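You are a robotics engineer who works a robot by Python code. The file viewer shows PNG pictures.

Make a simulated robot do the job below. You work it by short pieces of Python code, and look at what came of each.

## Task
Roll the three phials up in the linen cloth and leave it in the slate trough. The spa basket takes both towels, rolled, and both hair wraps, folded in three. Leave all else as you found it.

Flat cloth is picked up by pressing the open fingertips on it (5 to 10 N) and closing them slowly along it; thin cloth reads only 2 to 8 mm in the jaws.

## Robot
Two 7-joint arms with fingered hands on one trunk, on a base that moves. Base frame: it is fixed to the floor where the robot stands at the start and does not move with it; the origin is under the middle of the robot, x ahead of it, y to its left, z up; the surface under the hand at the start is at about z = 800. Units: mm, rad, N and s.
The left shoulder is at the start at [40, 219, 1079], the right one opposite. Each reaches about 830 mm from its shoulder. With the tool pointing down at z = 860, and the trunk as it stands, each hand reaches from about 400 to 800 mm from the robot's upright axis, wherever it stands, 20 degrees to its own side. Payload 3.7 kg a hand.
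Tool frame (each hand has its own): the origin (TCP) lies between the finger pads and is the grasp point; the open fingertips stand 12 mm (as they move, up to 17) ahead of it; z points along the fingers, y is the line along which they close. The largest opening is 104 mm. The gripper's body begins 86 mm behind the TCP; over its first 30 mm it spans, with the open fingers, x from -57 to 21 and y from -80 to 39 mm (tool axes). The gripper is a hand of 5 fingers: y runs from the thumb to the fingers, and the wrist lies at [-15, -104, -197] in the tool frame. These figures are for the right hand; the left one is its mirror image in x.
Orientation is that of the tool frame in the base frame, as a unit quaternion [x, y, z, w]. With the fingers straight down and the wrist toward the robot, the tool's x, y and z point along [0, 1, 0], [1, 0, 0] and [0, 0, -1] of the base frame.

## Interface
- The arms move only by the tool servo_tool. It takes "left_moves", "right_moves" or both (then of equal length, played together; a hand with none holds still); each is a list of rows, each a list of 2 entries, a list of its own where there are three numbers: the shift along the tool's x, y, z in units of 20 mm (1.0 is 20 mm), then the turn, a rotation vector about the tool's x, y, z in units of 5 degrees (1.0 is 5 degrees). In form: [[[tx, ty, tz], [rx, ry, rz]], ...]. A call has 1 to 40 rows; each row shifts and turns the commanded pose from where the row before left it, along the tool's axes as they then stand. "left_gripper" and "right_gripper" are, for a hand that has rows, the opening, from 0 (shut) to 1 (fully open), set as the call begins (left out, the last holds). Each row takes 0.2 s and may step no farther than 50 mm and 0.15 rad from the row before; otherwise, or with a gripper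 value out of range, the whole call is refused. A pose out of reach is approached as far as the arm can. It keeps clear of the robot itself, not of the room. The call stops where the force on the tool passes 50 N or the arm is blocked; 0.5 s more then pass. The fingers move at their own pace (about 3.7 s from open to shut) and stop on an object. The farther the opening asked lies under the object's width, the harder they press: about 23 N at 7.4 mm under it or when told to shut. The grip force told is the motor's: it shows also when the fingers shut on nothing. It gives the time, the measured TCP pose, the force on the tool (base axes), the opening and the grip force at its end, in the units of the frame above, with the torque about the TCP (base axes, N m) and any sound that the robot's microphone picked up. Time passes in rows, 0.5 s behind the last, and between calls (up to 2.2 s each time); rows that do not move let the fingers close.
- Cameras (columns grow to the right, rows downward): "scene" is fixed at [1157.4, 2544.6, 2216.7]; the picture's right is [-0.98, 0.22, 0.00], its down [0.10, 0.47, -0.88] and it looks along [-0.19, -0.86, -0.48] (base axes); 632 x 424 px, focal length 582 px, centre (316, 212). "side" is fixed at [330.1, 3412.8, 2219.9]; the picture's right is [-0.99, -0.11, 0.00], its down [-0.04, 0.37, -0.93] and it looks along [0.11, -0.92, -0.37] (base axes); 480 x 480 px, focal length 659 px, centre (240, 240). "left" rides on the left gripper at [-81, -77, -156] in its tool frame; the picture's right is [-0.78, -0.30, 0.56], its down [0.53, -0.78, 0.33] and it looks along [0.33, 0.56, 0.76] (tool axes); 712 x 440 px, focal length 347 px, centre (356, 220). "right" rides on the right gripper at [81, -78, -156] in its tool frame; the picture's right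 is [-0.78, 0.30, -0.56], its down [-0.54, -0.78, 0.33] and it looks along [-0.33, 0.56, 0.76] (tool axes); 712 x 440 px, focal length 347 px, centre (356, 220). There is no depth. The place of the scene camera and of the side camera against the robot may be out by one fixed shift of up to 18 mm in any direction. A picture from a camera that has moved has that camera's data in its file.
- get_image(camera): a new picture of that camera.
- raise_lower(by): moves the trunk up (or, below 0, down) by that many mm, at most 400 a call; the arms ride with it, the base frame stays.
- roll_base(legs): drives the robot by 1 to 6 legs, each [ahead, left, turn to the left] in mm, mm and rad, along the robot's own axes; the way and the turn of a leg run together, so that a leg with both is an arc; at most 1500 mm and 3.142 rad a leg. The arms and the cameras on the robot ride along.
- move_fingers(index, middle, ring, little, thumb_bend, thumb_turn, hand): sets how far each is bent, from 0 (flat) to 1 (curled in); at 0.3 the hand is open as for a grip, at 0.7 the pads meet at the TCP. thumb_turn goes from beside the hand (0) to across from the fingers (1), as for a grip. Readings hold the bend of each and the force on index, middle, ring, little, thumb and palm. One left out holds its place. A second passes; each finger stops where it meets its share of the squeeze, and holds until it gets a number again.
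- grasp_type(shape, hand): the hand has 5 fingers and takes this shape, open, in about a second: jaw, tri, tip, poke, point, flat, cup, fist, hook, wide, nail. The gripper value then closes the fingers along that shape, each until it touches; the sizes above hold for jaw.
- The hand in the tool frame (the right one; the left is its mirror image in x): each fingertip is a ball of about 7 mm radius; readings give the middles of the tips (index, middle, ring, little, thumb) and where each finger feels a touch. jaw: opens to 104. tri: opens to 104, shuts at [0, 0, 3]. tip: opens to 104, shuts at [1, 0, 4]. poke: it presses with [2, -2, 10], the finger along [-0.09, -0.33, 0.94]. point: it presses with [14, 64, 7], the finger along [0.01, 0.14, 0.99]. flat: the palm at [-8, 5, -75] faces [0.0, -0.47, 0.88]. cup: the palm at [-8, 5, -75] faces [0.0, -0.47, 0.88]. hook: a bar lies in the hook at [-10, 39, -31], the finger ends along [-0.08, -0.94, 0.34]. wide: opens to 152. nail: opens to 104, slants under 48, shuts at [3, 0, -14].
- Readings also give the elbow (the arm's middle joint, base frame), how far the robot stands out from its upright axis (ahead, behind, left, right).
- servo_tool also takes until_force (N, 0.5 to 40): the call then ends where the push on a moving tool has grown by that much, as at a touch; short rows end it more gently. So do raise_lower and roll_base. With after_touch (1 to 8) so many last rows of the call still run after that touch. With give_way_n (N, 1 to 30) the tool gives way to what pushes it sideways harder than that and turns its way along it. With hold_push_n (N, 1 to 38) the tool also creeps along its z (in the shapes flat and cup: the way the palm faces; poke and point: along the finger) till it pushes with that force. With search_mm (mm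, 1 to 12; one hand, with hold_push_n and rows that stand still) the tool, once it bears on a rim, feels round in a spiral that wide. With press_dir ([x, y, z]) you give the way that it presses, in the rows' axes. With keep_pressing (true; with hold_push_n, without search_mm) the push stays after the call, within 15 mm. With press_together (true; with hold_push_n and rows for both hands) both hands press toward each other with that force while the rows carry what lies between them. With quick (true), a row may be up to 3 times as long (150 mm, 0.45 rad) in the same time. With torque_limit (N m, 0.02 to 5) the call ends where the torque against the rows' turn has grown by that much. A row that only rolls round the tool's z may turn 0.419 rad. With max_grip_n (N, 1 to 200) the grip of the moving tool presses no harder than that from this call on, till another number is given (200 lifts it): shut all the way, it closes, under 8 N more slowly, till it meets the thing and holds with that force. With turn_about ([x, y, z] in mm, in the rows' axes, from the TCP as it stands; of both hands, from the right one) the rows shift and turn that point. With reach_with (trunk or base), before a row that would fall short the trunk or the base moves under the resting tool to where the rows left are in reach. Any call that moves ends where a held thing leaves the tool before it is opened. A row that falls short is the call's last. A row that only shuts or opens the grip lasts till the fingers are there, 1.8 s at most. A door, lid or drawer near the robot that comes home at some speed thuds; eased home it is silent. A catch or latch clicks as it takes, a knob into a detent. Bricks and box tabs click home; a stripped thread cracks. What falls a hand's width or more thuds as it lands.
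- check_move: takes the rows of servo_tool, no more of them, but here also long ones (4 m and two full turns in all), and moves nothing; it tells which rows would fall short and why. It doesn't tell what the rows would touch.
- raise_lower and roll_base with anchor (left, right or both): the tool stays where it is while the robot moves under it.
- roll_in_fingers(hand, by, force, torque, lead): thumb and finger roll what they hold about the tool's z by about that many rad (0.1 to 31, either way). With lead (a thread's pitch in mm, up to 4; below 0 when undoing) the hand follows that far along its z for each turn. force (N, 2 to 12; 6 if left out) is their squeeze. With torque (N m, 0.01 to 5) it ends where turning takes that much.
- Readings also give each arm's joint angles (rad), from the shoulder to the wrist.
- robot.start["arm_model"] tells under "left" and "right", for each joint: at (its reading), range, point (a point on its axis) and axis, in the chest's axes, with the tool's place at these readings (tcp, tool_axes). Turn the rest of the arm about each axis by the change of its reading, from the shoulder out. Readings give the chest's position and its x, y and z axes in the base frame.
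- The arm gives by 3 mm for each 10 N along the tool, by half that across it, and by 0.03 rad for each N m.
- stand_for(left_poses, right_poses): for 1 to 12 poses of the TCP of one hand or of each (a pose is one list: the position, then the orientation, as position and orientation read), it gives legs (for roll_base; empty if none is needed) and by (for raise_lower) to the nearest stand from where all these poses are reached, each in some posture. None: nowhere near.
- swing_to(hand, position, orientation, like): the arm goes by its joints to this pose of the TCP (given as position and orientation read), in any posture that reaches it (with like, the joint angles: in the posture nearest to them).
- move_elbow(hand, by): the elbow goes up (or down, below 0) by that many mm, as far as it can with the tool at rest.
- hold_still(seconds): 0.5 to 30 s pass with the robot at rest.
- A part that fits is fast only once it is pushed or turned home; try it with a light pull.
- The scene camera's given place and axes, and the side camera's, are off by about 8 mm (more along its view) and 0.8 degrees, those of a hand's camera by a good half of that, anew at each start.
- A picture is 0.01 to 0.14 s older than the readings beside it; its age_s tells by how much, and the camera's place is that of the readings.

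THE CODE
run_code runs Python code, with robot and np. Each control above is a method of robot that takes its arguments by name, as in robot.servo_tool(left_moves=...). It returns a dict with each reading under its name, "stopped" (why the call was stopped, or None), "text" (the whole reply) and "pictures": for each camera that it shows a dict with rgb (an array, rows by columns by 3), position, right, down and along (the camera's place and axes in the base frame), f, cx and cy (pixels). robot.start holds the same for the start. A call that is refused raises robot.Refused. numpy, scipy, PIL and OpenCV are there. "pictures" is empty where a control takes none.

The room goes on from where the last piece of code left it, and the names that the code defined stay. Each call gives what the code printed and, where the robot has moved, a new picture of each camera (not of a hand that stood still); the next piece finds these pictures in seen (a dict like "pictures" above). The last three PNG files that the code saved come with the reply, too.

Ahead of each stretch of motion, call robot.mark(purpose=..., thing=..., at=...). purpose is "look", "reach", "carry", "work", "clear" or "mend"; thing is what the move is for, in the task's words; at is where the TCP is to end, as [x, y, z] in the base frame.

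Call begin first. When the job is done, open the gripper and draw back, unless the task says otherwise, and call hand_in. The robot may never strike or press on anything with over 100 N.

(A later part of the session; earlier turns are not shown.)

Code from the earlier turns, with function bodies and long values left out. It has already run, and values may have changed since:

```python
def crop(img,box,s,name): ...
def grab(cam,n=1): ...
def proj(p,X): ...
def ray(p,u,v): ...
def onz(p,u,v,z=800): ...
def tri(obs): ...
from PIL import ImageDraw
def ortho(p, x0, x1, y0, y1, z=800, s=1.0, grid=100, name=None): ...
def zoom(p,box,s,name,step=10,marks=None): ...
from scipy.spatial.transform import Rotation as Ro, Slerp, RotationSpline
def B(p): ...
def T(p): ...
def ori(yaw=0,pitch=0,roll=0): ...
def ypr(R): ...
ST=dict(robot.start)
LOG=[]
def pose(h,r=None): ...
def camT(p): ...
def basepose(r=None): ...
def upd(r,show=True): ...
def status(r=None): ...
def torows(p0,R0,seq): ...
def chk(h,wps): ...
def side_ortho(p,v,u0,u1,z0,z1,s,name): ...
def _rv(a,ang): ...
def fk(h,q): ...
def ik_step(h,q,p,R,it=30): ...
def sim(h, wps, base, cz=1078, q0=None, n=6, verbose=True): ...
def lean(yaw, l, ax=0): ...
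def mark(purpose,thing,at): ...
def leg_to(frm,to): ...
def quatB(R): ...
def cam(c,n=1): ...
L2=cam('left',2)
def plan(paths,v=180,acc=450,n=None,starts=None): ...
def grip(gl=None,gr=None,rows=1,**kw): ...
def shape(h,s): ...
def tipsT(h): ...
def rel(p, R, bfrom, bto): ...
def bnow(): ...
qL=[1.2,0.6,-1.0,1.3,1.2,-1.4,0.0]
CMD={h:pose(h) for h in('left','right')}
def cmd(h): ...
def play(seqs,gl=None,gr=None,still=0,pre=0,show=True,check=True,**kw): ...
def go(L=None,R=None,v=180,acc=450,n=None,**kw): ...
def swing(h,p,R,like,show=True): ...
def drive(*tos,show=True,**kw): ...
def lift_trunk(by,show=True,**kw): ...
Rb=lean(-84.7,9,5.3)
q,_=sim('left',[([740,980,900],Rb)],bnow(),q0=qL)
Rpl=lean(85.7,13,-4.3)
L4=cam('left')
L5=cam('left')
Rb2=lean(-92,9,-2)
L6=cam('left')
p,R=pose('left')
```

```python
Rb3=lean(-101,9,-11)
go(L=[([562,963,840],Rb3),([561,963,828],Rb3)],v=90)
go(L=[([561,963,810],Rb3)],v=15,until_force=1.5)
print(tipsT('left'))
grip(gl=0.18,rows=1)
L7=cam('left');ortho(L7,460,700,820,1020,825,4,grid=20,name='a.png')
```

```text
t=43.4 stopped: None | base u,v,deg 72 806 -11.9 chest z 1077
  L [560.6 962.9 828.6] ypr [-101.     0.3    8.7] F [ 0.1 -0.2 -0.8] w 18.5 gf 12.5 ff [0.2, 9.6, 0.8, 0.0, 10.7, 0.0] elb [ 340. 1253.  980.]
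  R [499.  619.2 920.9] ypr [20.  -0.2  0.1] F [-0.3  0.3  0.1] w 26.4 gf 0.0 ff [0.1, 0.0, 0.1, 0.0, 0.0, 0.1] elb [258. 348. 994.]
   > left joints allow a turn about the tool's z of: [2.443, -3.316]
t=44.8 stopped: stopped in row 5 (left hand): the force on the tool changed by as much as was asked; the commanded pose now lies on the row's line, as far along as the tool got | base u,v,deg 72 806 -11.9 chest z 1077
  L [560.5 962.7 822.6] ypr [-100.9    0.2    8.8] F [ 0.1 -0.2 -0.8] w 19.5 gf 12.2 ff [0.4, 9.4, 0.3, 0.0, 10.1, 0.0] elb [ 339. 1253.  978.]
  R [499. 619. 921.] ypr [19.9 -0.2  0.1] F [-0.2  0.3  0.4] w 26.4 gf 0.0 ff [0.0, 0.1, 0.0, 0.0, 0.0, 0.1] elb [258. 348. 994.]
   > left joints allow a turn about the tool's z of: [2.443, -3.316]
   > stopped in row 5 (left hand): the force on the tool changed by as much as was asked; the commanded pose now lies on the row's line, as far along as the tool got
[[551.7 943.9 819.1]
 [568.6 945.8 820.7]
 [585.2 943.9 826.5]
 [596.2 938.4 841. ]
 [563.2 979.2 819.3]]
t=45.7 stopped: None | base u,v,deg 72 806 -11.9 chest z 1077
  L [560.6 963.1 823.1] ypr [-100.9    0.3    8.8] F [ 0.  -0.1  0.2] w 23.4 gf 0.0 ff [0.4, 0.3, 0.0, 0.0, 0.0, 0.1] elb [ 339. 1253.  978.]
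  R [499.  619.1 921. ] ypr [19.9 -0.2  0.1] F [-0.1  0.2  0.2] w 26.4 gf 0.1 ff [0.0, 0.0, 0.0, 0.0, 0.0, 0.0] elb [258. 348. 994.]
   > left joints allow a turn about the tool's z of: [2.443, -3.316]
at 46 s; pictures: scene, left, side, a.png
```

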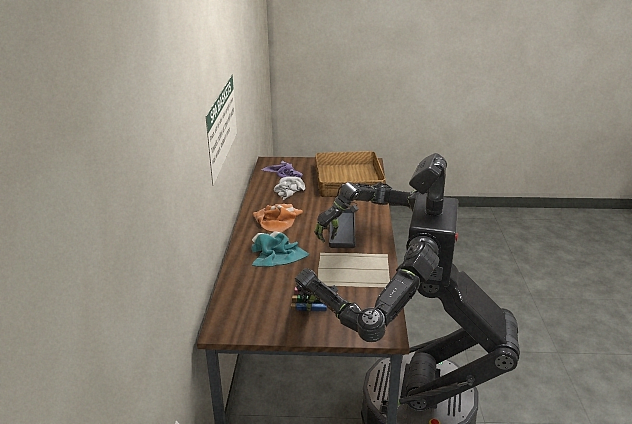

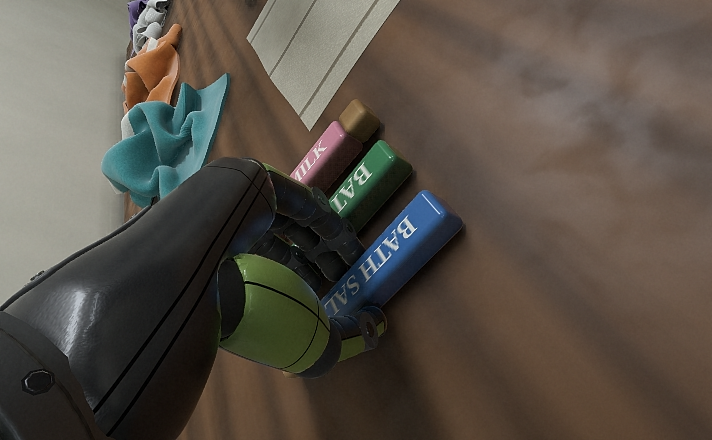

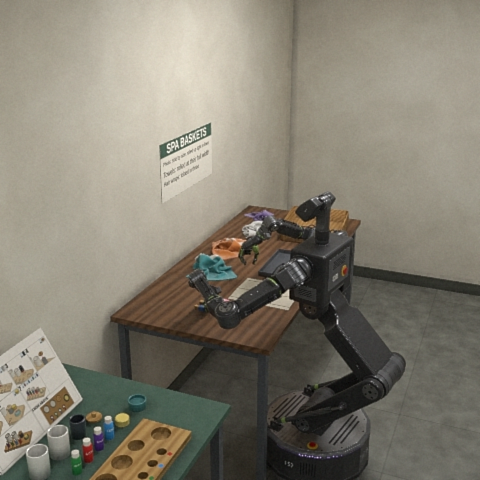

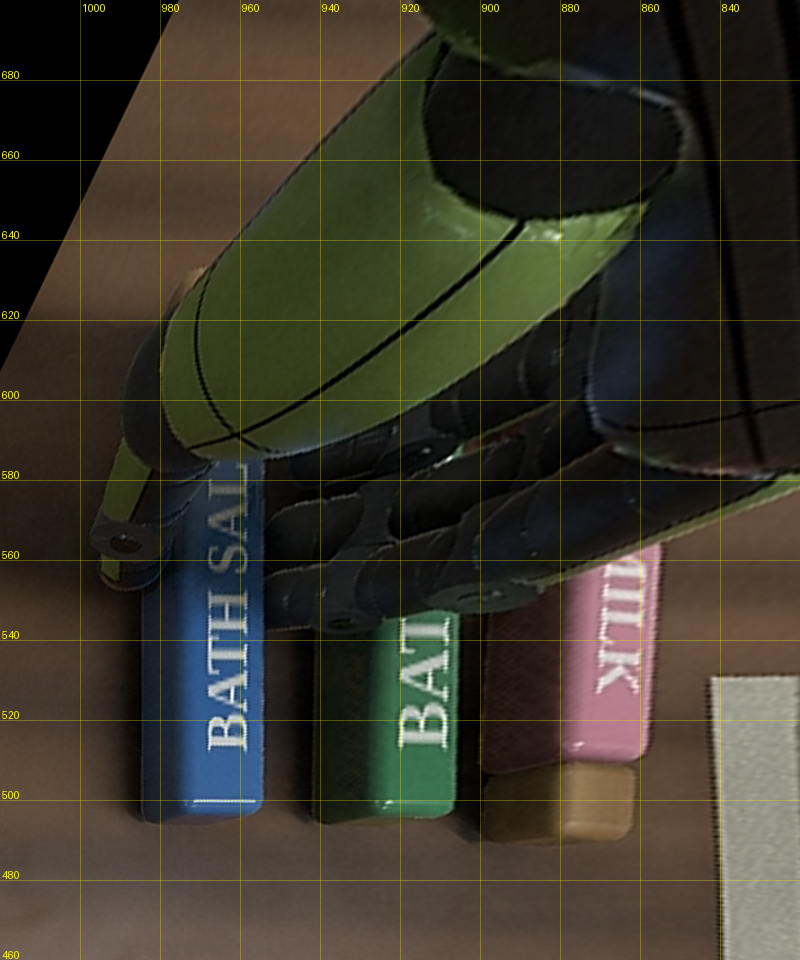

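```python
mark('reach','three phials',[562,914,818.5])
Rg=ori(-92)
go(L=[([561,963,848],Rb3)],v=80,show=False)
seq=plan({'left':[([562,935,852],lean(-95,3,-5)),([562,914,850],Rg)]},v=30,starts={'left':cmd('left')},n=13)['left']
seq+=plan({'left':[([562,914,818.5],Rg)]},v=30,starts={'left':seq[-1]},n=7)['left']
play({'left':seq},gl=0.93)
print(ST['left_fingertips']); print(tipsT('left'))
L8=cam('left');ortho(L8,460,700,820,1020,825,4,grid=20,name='a.png')
```

```text
t=51.8 stopped: None | base u,v,deg 72 806 -11.9 chest z 1077
  L [562.1 914.  818.3] ypr [-92.3   0.   -0.2] F [-0.1 -0.1 -0.1] w 141.9 gf 0.0 ff [0.0, 0.0, 0.1, 0.0, 0.0, 0.0] elb [ 371. 1217.  963.]
  R [498.9 618.7 921. ] ypr [19.9 -0.2  0.1] F [-0.4  0.2  0. ] w 26.4 gf 0.1 ff [0.0, 0.0, 0.0, 0.1, 0.0, 0.1] elb [258. 348. 994.]
   > left joints allow a turn about the tool's z of: [2.443, -3.316]
[[-6.4, 77.4, -10.4], [11.1, 78.5, -8.1], [26.9, 79.4, -11.9], [43.9, 72.5, -32.3], [0.2, -78.8, -10.2]]
[[552.7 836.9 828.8]
 [570.1 835.1 826.4]
 [585.9 833.6 830.1]
 [603.2 839.8 850.5]
 [565.5 992.7 828.5]]
at 52 s; pictures: scene, left, side, a.png
```

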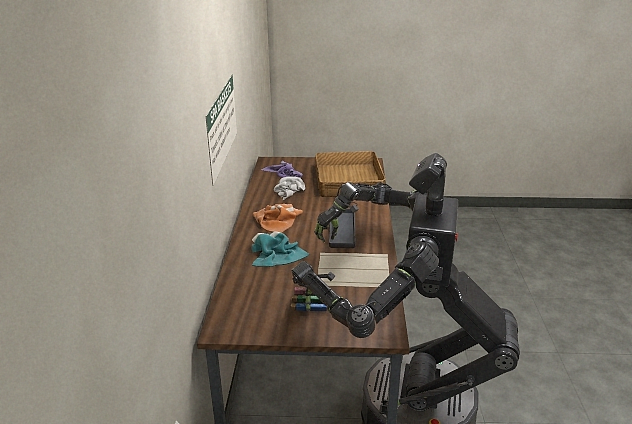

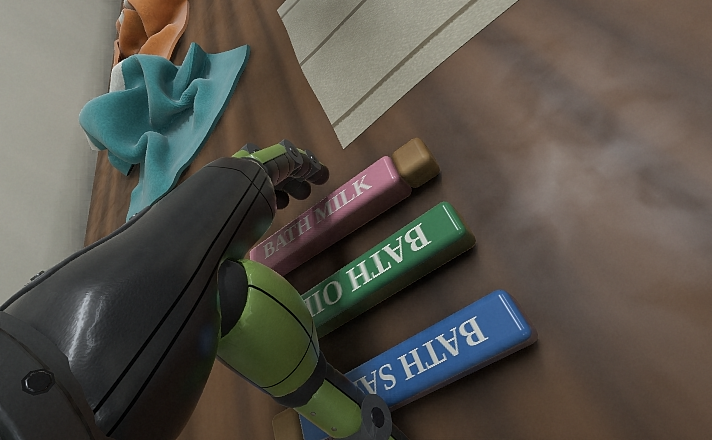

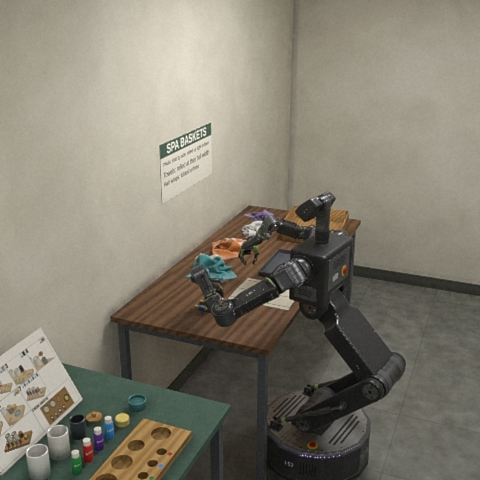

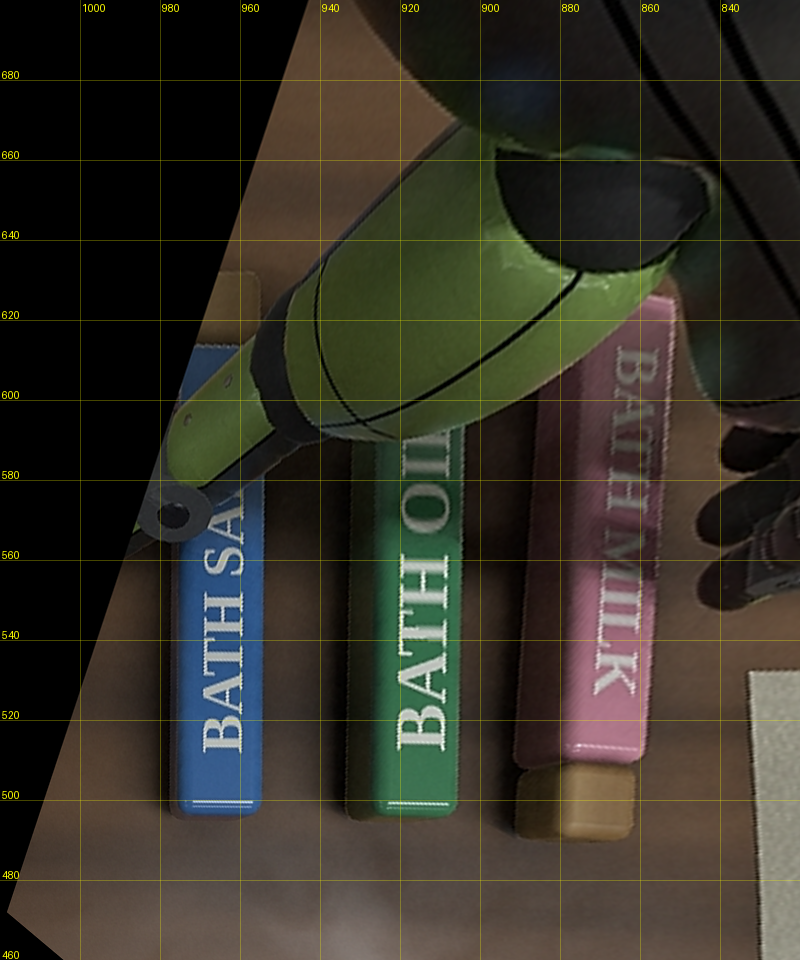

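```python
zs=[814,814,815,817,818.5]
play({'left':[(np.array([562,914,z]),Rg) for z in zs]},gl=0.25,still=10,max_grip_n=18)
print(ST['left_fingertips']); print(tipsT('left'))
L8=cam('left');ortho(L8,460,700,820,1020,825,4,grid=20,name='a.png')
```

```text
t=55.3 stopped: None | base u,v,deg 72 806 -11.9 chest z 1078
  L [562.  913.5 819.7] ypr [-92.3   0.1  -0.1] F [-0.1 -1.8  2.9] w 59.4 gf 18.0 ff [12.5, 7.2, 0.0, 1.4, 19.0, 0.1] elb [ 371. 1217.  963.]
  R [498.9 618.1 920.8] ypr [19.9 -0.1  0.1] F [-0.2  0.3  0. ] w 26.4 gf 0.0 ff [0.0, 0.1, 0.1, 0.0, 0.1, 0.0] elb [258. 348. 994.]
   > left joints allow a turn about the tool's z of: [2.443, -3.316]
[[-7.6, 20.3, 5.5], [10.9, 20.0, 4.7], [29.0, 23.6, -0.1], [42.7, 13.6, -12.1], [0.4, -59.0, 1.1]]
[[553.6 893.5 814.3]
 [572.1 893.  815. ]
 [590.1 888.7 819.8]
 [604.2 898.2 831.8]
 [564.8 972.4 818.5]]
at 56 s; pictures: scene, left, side, a.png
```

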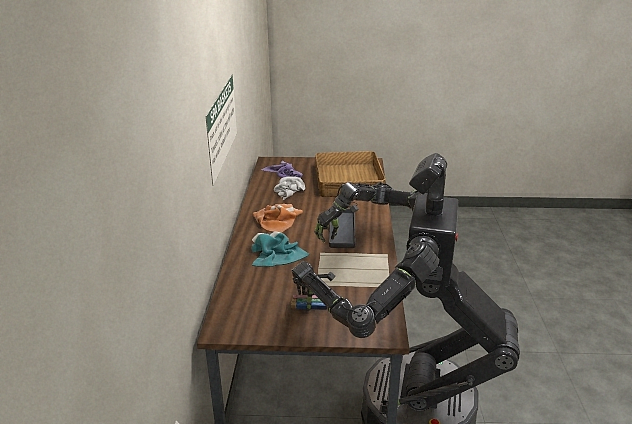

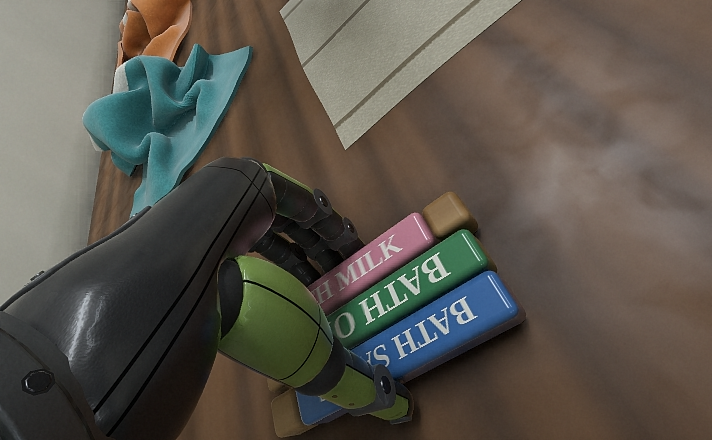

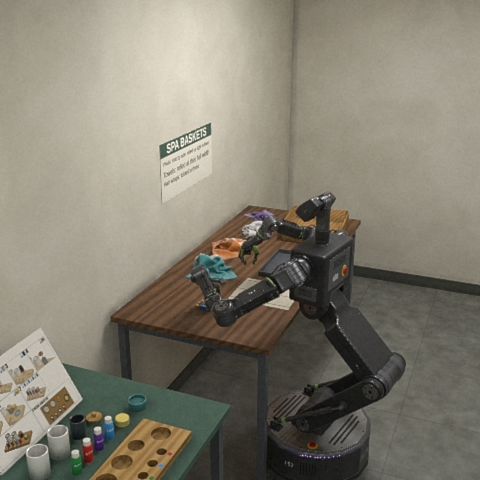

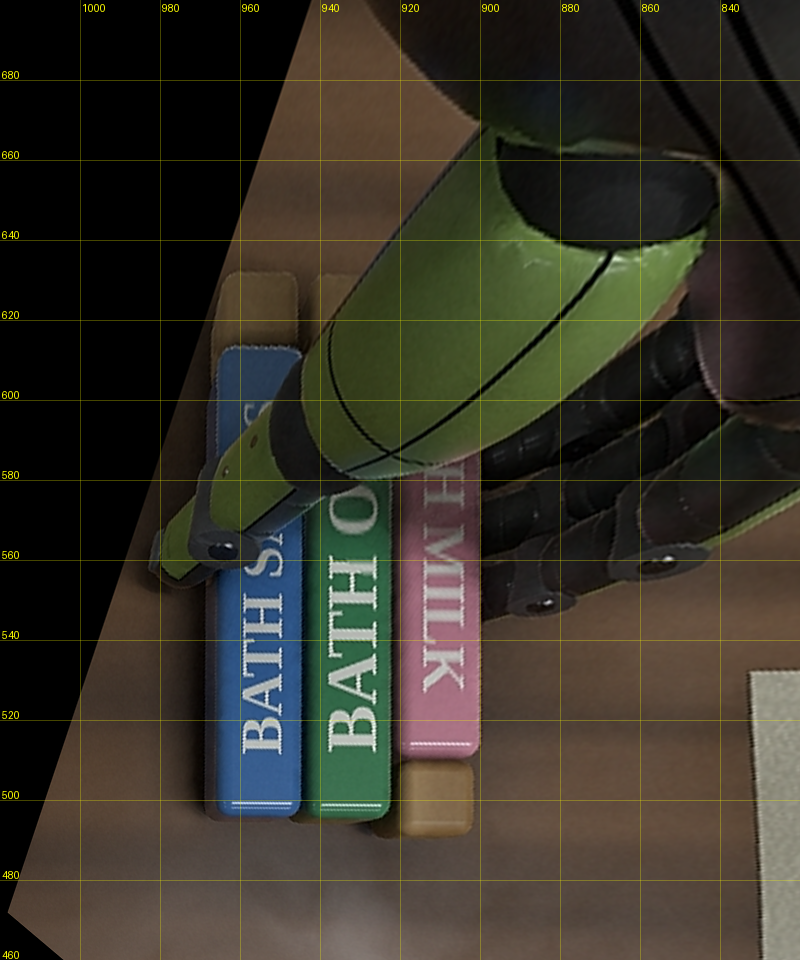

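```python
mark('carry','three phials',[366,678,826])
go(L=[([562,913.5,845],Rg)],v=40,acc=150)
print(ST['left_fingertips'])
BL=(-170,678,0)
qR=ST['right_joint angles']; qLn=ST['left_joint angles']
sim('left',[([366,678,890],ori(-2)),([366,678,826],ori(-2)),([240,786,815],ori(0,10)),([420,786,850],ori(0,-20)),([520,786,815],ori(0,0)),([300,786,830],ori(0,30))],BL,q0=qLn)
```

```text
t=59.4 stopped: None | base u,v,deg 72 806 -11.9 chest z 1077
  L [562.3 914.4 843.8] ypr [-92.    0.1  -0.2] F [ 0.   0.  -2.4] w 60.4 gf 18.2 ff [10.7, 6.8, 1.1, 0.0, 18.0, 0.0] elb [ 375. 1217.  971.]
  R [499.2 618.6 920.8] ypr [19.9 -0.2  0.1] F [-0.1  0.2  0.1] w 26.4 gf 0.0 ff [0.1, 0.0, 0.1, 0.0, 0.0, 0.0] elb [258. 348. 994.]
   > left joints allow a turn about the tool's z of: [2.443, -3.316]
[[-6.5, 20.1, 5.1], [10.7, 18.6, 4.8], [27.1, 20.0, 0.0], [42.3, 12.2, -12.7], [-1.5, -60.5, 2.1]]
  err 0 0.00 q [ 1.32  0.28 -1.23  1.67  0.73 -1.63  1.17] margin 0.38 j6 elbow [ 171.  965. 1009.] wrist [ 262.  697. 1087.]
  err 0 0.00 q [ 1.31  0.31 -1.42  1.65  0.71 -1.46  1.28] margin 0.54 j6 elbow [ 167.  974. 1002.] wrist [ 262.  697. 1023.]
  err 0 0.00 q [ 1.25  0.74 -1.61  2.37  0.4  -1.61  1.62] margin 0.14 j4 elbow [ 104. 1094. 1000.] wrist [103. 801. 991.]
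  err 0 0.00 q [ 1.51  0.39 -1.49  1.18  1.28 -1.4   0.81] margin 0.61 j6 elbow [ 170.  996. 1063.] wrist [ 389.  801. 1071.]
  err 0 0.00 q [ 1.42  0.29 -1.52  0.97  0.99 -1.02  0.82] margin 0.70 j2 elbow [ 175.  968. 1035.] wrist [ 416.  801. 1012.]
  err 0 0.00 q [ 1.17  0.73 -1.67  2.29 -0.07 -1.55  1.65] margin 0.23 j4 elbow [  98. 1093.  980.] wrist [111. 801. 949.]
at 60 s; pictures: scene, left, side
```

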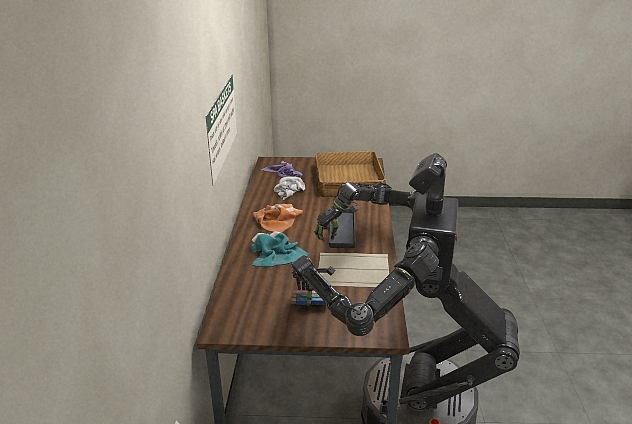

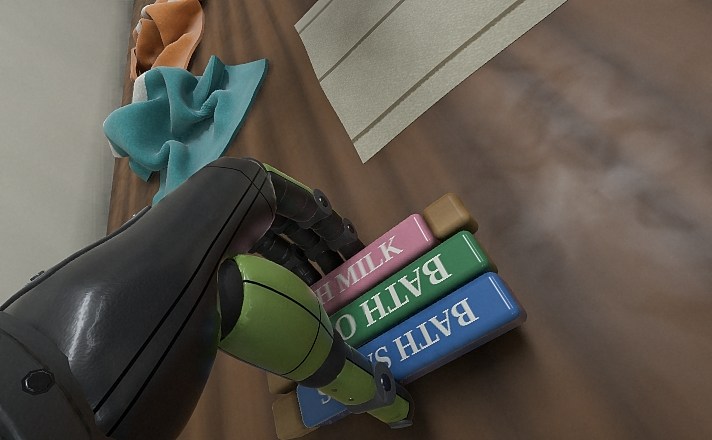

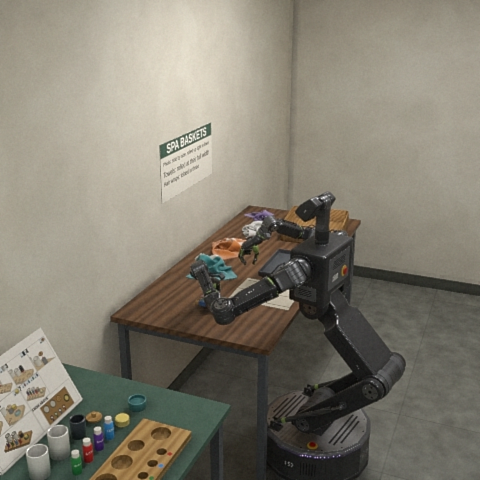

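```python
BL=(-200,678,0)
pl,Rl=rel([368,680,885],ori(-2),bnow(),BL); pr,Rr=rel([270,450,900],ori(0),bnow(),BL)
print(pl,pr)
p0=cmd('left')[0]; p1=cmd('right')[0]
go(L=[([570,890,880],ori(-84)),(pl,Rl)],R=[(p1+[-10,-50,0],ori(10)),(pr,Rr)],v=170,acc=300,gr=0.36)
drive(BL)
L9=cam('left',2);R9=cam('right',2)
ortho(L9,180,600,480,880,807,2.5,grid=50,name='a.png');ortho(R9,180,600,480,880,803,2.5,grid=50,name='b.png')
```

```text
[628.4 690.7 885. ] [484.9 485.9 900. ]
t=66.4 stopped: None | base u,v,deg 72 806 -11.9 chest z 1076
  L [628.9 690.2 883.2] ypr [-14.2  -0.    0. ] F [ 0.1 -0.2 -2.2] w 62.4 gf 18.2 ff [9.6, 6.4, 2.6, 0.0, 17.8, 0.1] elb [ 460. 1000.  987.]
  R [484.  484.4 899.9] ypr [-11.8   0.    0.3] F [-0.   0.1  0.3] w 35.3 gf 0.0 ff [0.0, 0.0, 0.1, 0.0, 0.0, 0.0] elb [180. 299. 997.]
   > left joints allow a turn about the tool's z of: [1.92, -1.571]
   > right joints allow a turn about the tool's z of: [2.094, -3.665]
t=69.4 stopped: None | base u,v,deg -206 677 -0.3 chest z 1076
  L [363.  675.4 883.6] ypr [-2.5 -0.   0. ] F [ 0.  -0.1 -2.3] w 61.7 gf 18.6 ff [9.2, 6.4, 2.4, 0.2, 17.5, 0.0] elb [136. 946. 987.]
  R [262.7 444.9 900.3] ypr [-0.2  0.   0.3] F [-0.1  0.4  0.3] w 35.3 gf 0.1 ff [0.0, 0.1, 0.1, 0.0, 0.1, 0.1] elb [  3. 203. 997.]
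at 72 s; pictures: scene, right, left, side, a.png, b.png
```

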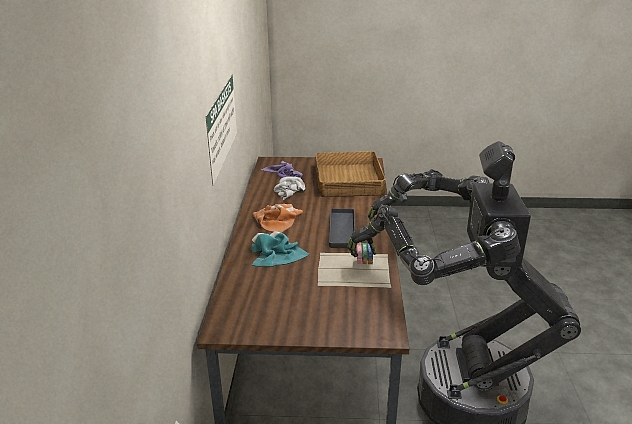

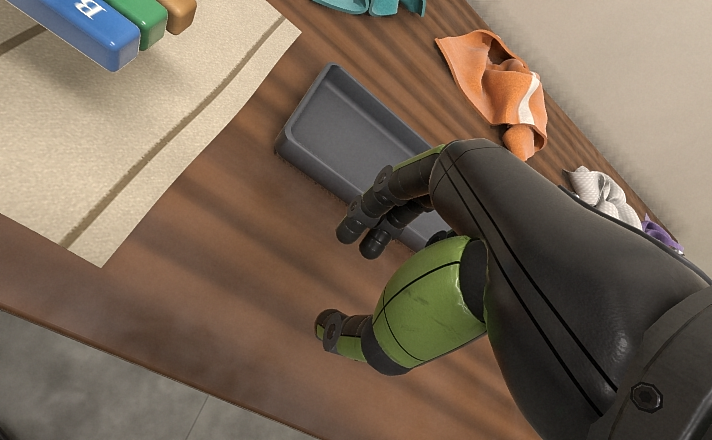

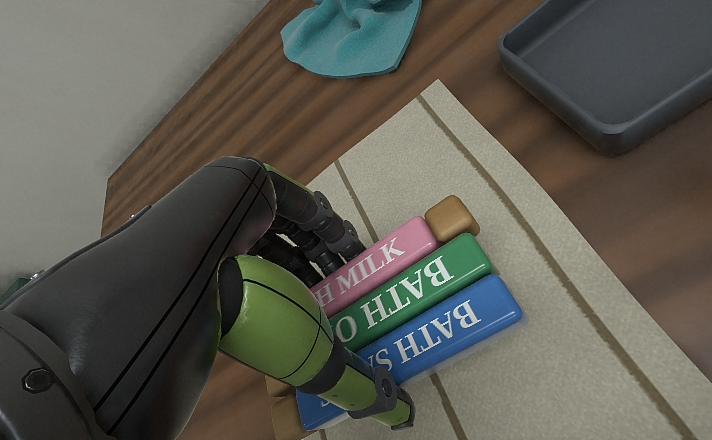

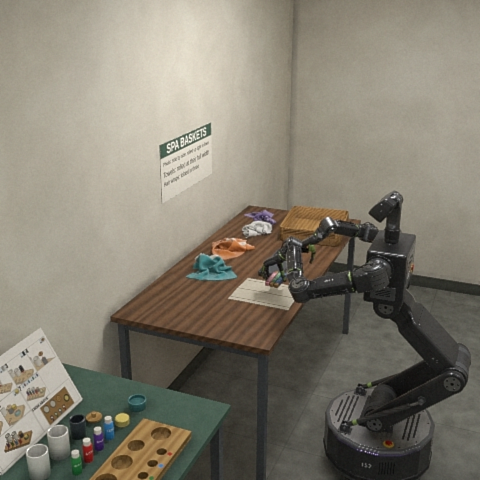

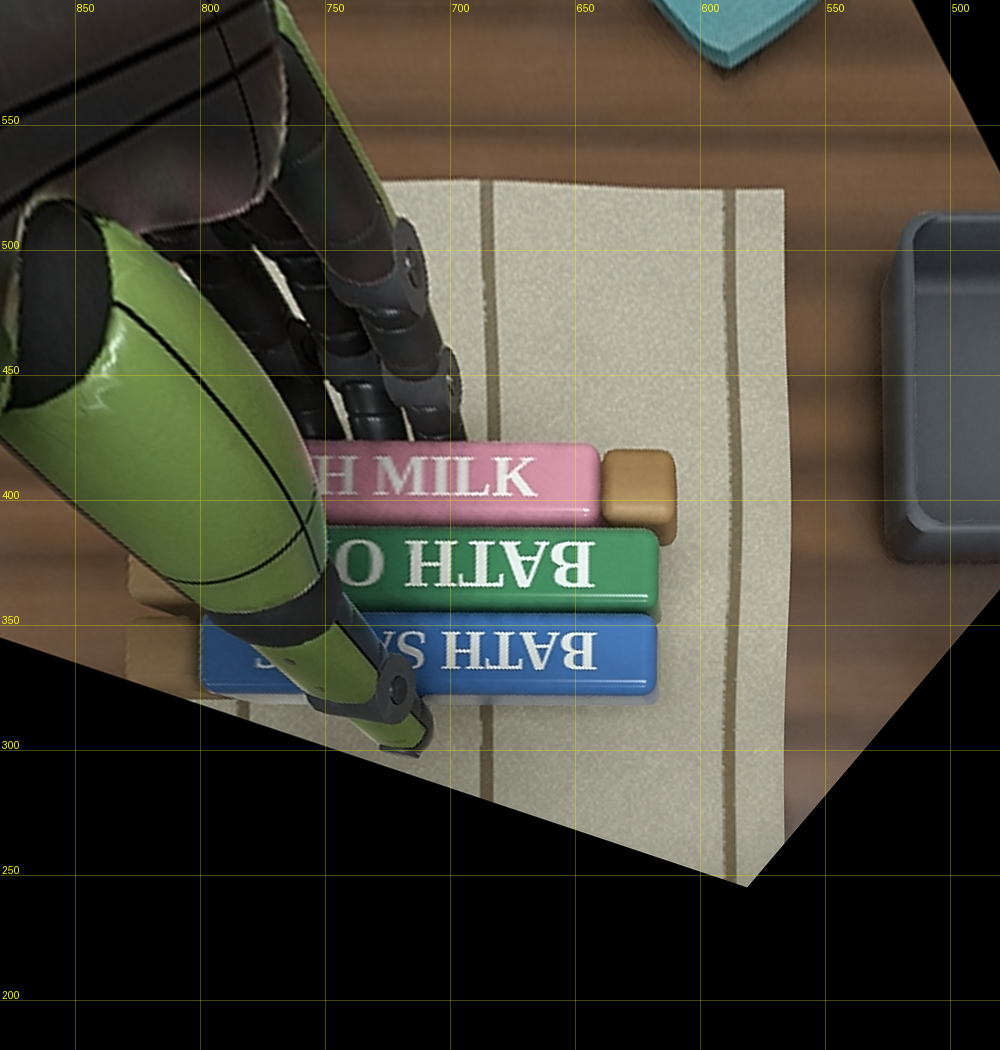

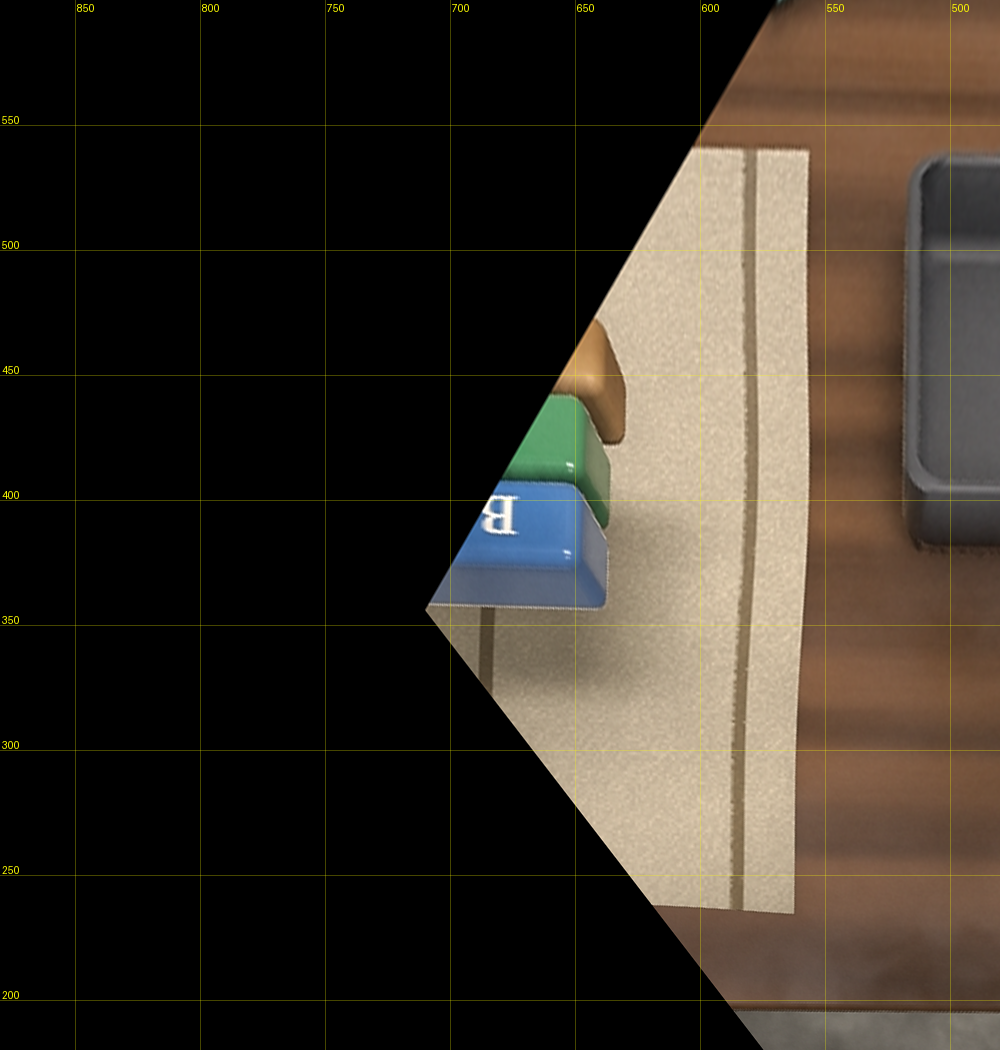

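```python
def overlay(p,h,box,s,name,tips=None):
    im=zoom(p,box,s,None,step=20); d=ImageDraw.Draw(im,'RGBA')
    for t in (tipsT(h) if tips is None else tips):
        u,v=proj(p,t); r=7*p['f']/((t-p['position'])@p['along'])*s; x=(u-box[0])*s;y=(v-box[1])*s
        d.ellipse([x-r,y-r,x+r,y+r],outline=(255,0,0,255))
    im.save(name)
overlay(R9,'right',(280,170,440,380),5,'a.png')
p,R=pose('left',LOG[0]); overlay(L2,'left',(260,160,440,440),4,'b.png',tips=pose('left',LOG[1])[0]+np.mean([np.array(LOG[i]['left_fingertips']) for i in range(6)],0)@pose('left',LOG[1])[1].T)
overlay(L9,'left',(260,160,440,440),4,'c.png')
```

```text
at 72 s; pictures: a.png, b.png, c.png
```

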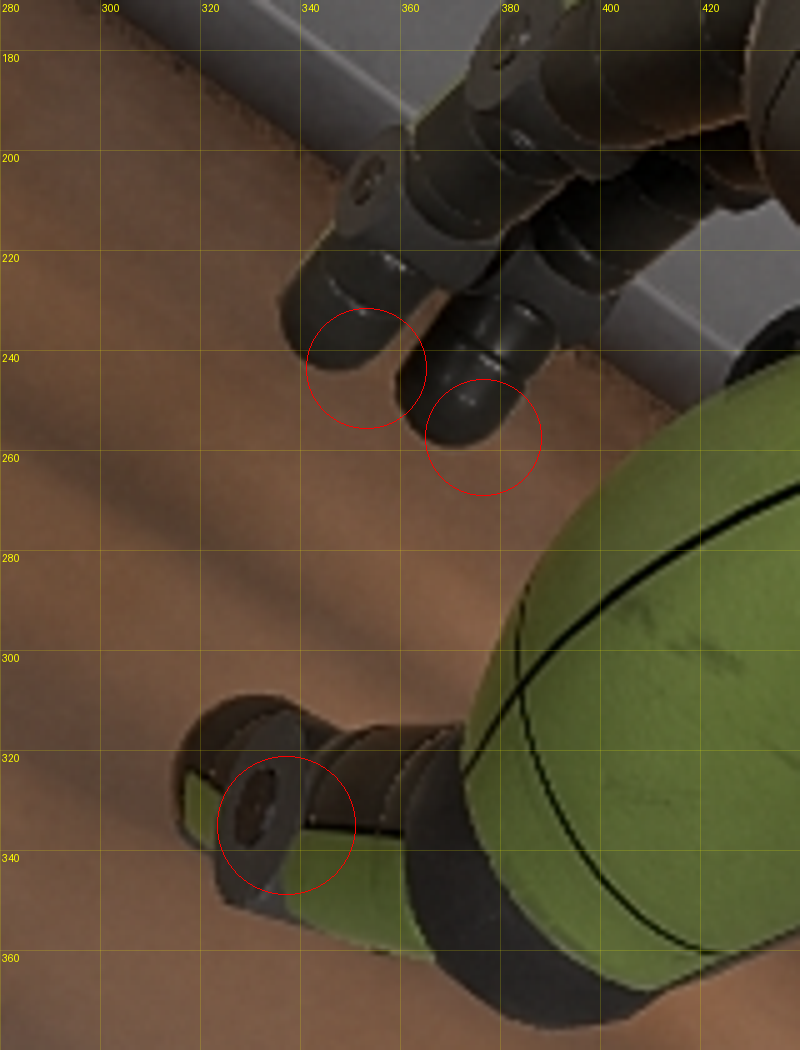

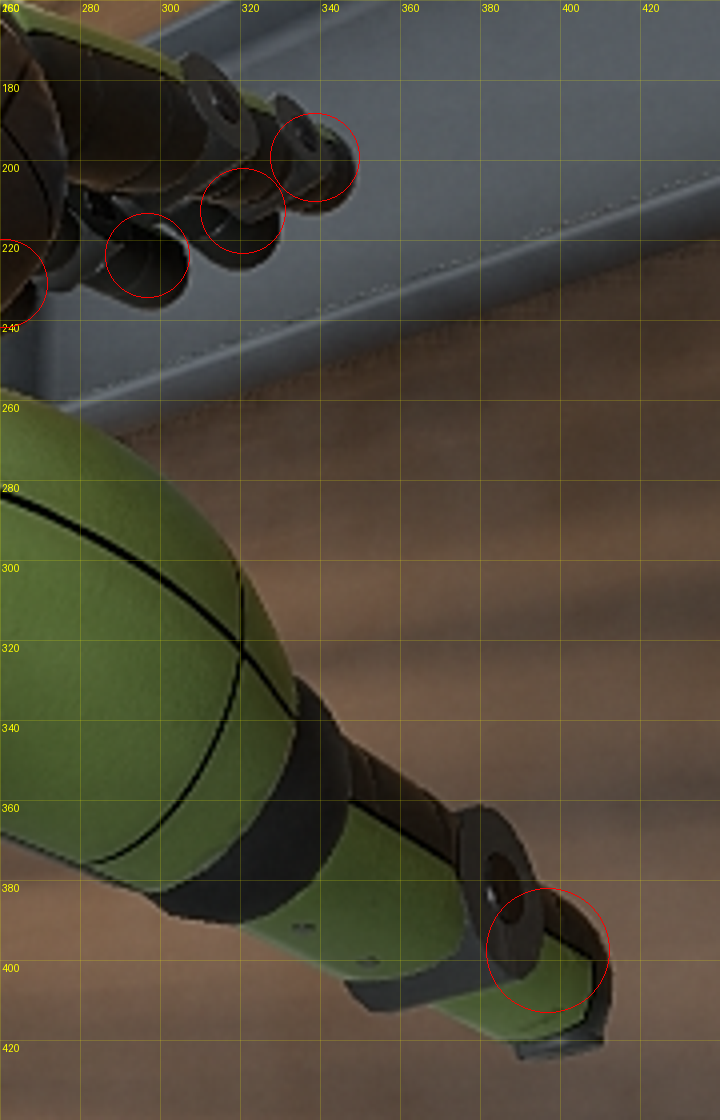

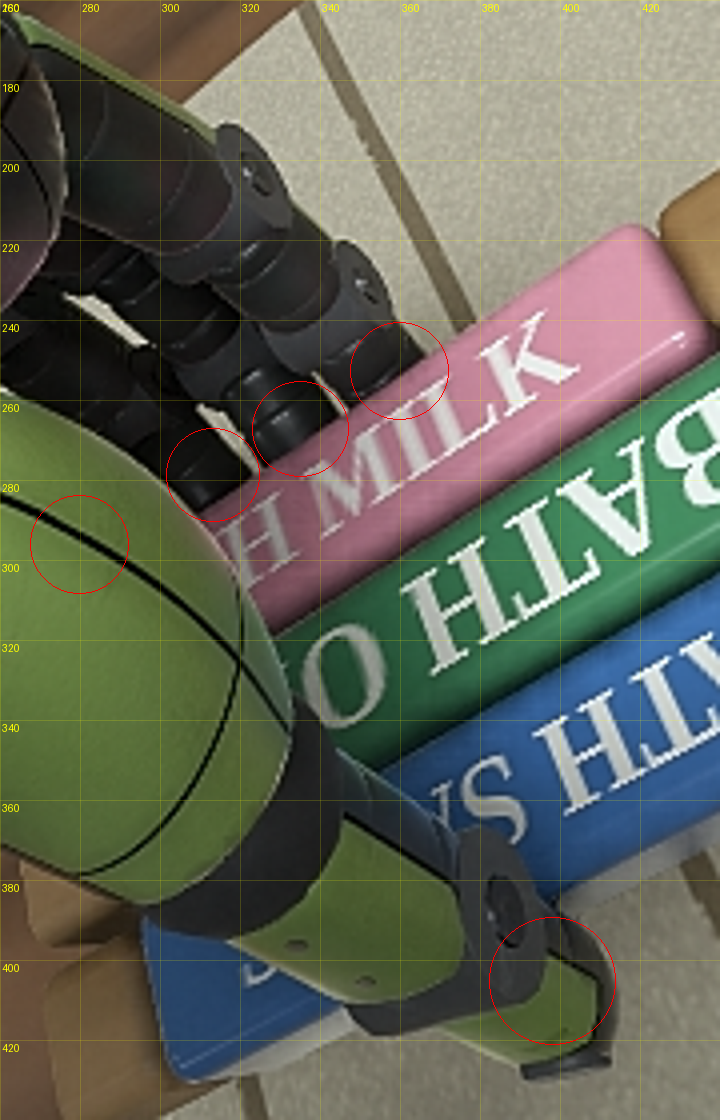

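```python
COR={'right':(-6.3,-11.0),'left':(-0.3,3.3)}
def cam(c,n=1):
    p=camT(grab(c,n))
    if c in COR:
        du,dv=COR[c]; k=0.75
        p['position']=p['position']-k*190/p['f']*(du*p['right']+dv*p['down']); p['cx']+=(1-k)*du; p['cy']+=(1-k)*dv
    return p
Rq=ori(-2.3)
mark('carry','three phials',[366,683,822])
go(L=[([366,683,836],Rq)],v=90,show=False)
go(L=[([366,683,812],Rq)],v=15,until_force=3.0)
print(tipsT('left'))
```

```text
t=78.0 stopped: stopped in row 9 (left hand): the force on the tool changed by as much as was asked; the commanded pose now lies on the row's line, as far along as the tool got | base u,v,deg -206 677 -0.3 chest z 1076
  L [367.1 681.9 816.6] ypr [-2.5 -0.1  0.1] F [-0.1 -0.   0.9] w 61.7 gf 17.8 ff [9.3, 6.5, 2.0, 0.6, 18.2, 0.0] elb [122. 953. 952.]
  R [263.6 446.1 899.8] ypr [-0.1 -0.   0.3] F [-0.1  0.3  0.4] w 35.3 gf 0.0 ff [0.1, 0.1, 0.0, 0.1, 0.0, 0.0] elb [  3. 203. 997.]
   > left joints allow a turn about the tool's z of: [1.92, -1.571]
   > stopped in row 9 (left hand): the force on the tool changed by as much as was asked; the commanded pose now lies on the row's line, as far along as the tool got
[[384.3 674.7 811.6]
 [385.4 692.5 812.6]
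 [385.7 708.3 816.8]
 [380.8 723.6 828.9]
 [306.1 685.4 815.5]]
at 78 s; pictures: scene, left, side
```

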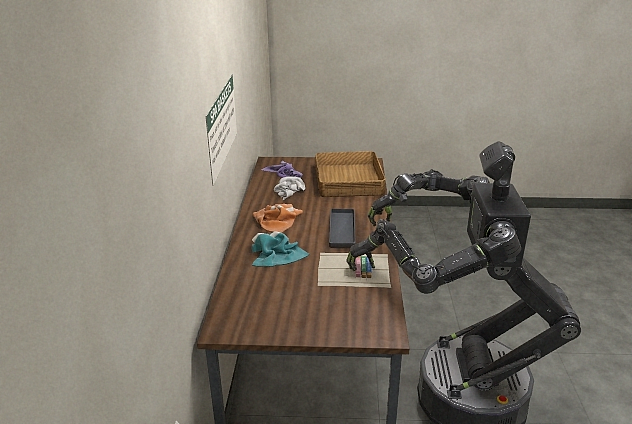

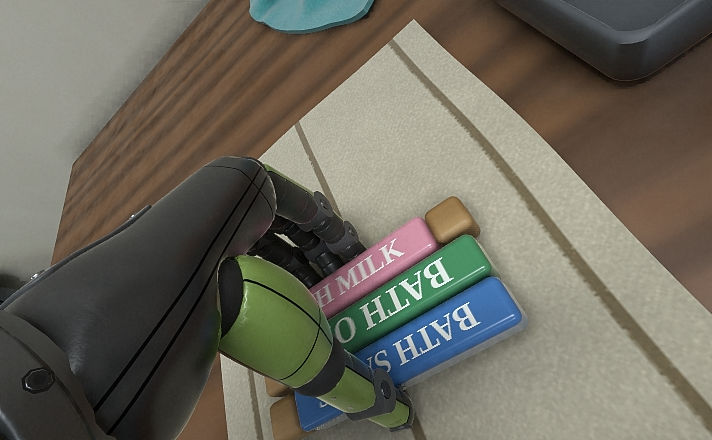

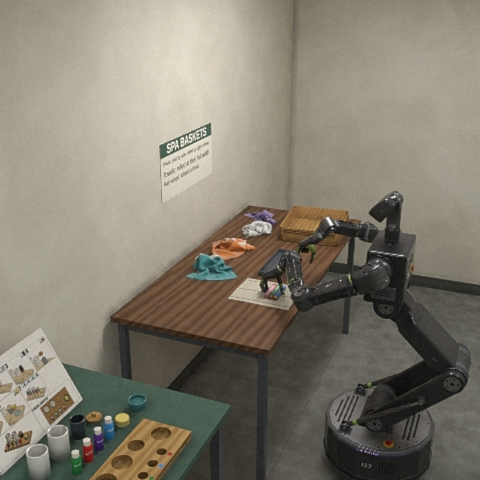

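```python
b=ST['left_bend']; print(b)
mark('clear','three phials',[367,682,817])
upd(robot.move_fingers(hand='left',index=b[0]-0.08,middle=b[1]-0.08,ring=b[2]-0.08,little=b[3]-0.1,thumb_bend=b[4]-0.04))
print(ST['left_bend'],ST['left_fingertips'])
L10=cam('left',2);ortho(L10,180,600,480,880,805,2.5,grid=50,name='a.png')
```

```text
[0.61, 0.62, 0.62, 0.68, 0.3, 0.98]
t=81.5 stopped: None | base u,v,deg -206 677 -0.3 chest z 1076
  L [368. 683. 816.] ypr [-2.5 -0.1  0.1] F [-0.5 -0.1  0.1] w 75.6 gf 0.4 ff [0.0, 0.0, 0.0, 0.1, 0.5, 0.1] elb [122. 954. 952.]
  R [263.7 445.9 899.8] ypr [-0.2  0.   0.3] F [-0.1  0.2  0.5] w 35.3 gf 0.0 ff [0.1, 0.1, 0.0, 0.0, 0.0, 0.0] elb [  3. 203. 997.]
[0.53, 0.54, 0.54, 0.57, 0.36, 0.99] [[-6.0, 29.2, 4.3], [11.3, 27.8, 4.2], [27.9, 27.9, 0.0], [41.4, 26.6, -12.2], [3.2, -61.1, 0.5]]
at 82 s; pictures: scene, left, side, a.png
```

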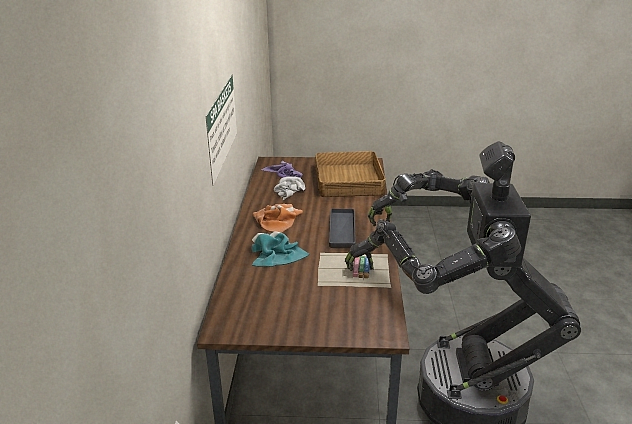

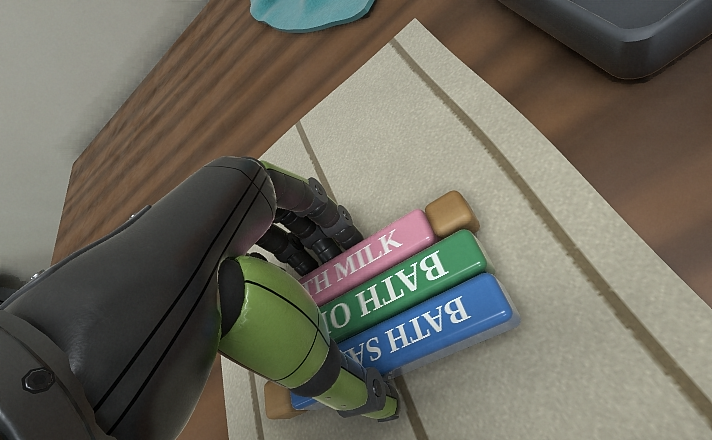

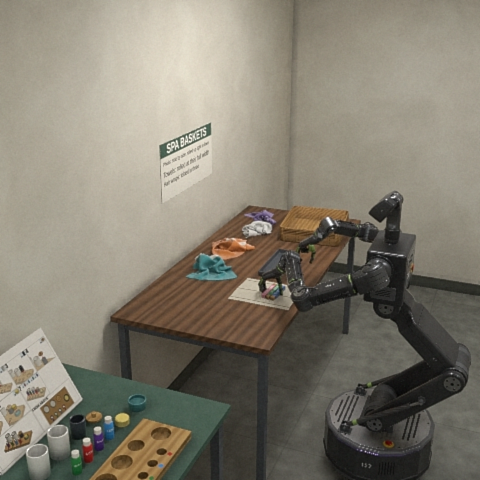

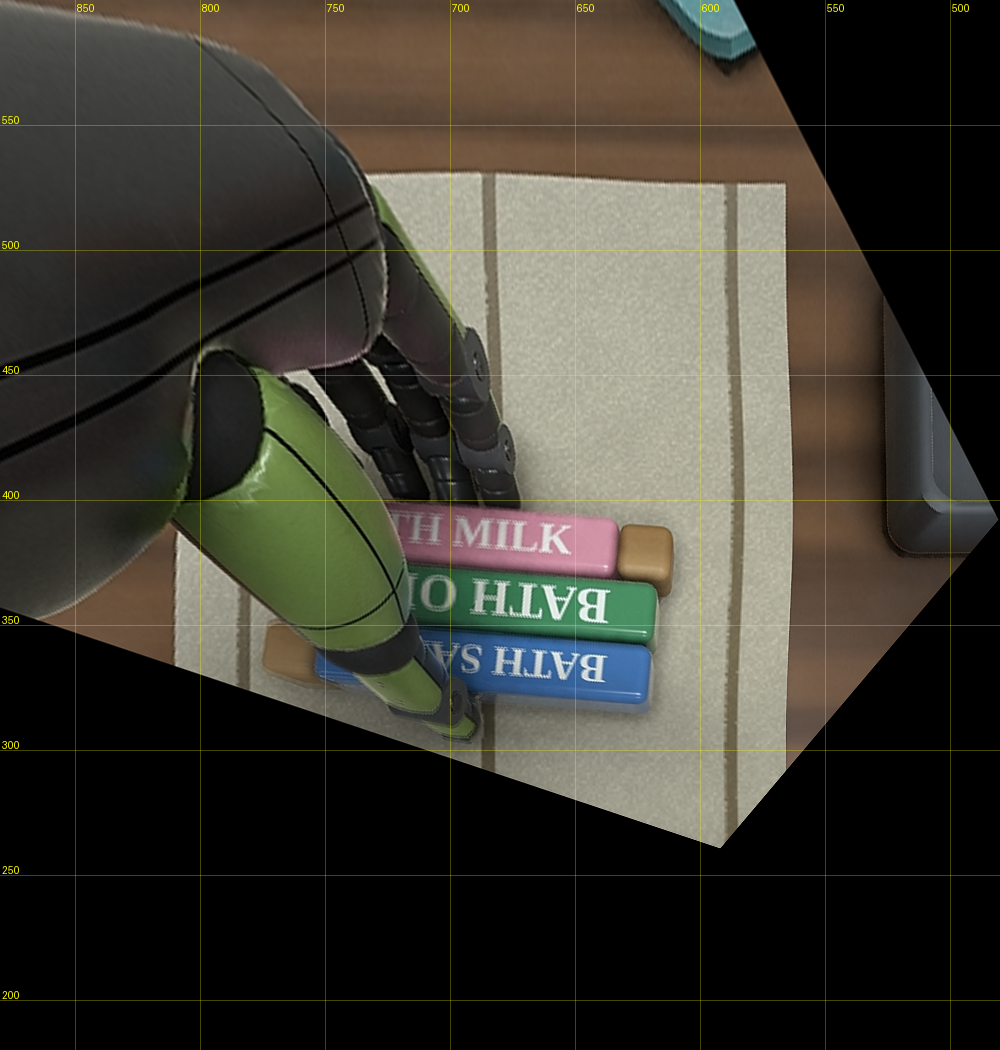

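```python
def chk2(L,R):
    a={}
    for h,w in(('left',L),('right',R)):
        p,Rm=cmd(h); a[h+'_moves']=torows(p,Rm,[(np.array(x,float),y) for x,y in w])
    t=robot.check_move(**a)['text']; return '\n'.join(l for l in t.split('\n') if 'fingertips' not in l)
for yaw,half in[(0,100),(0,110),(10,100),(15,100),(20,100),(20,85),(30,75)]:
    print(yaw,half,chk2([([366,683,870],Rq),([245,686+half,860],ori(-yaw)),([245,686+half,816],ori(-yaw)),([370,686+half,840],ori(-yaw,-30))],
      [([263,446,900],ori(0)),([245,674-half+12,860],ori(yaw)),([245,674-half+12,816],ori(yaw)),([370,686-half,840],ori(yaw,-30))]))
```

```text
0 100 every row is in reach
0 110 every row is in reach
10 100 every row is in reach
15 100 every row is in reach
20 100 every row is in reach
20 85 every row is in reach
30 75 every row is in reach
at 82 s; pictures: scene, side
```

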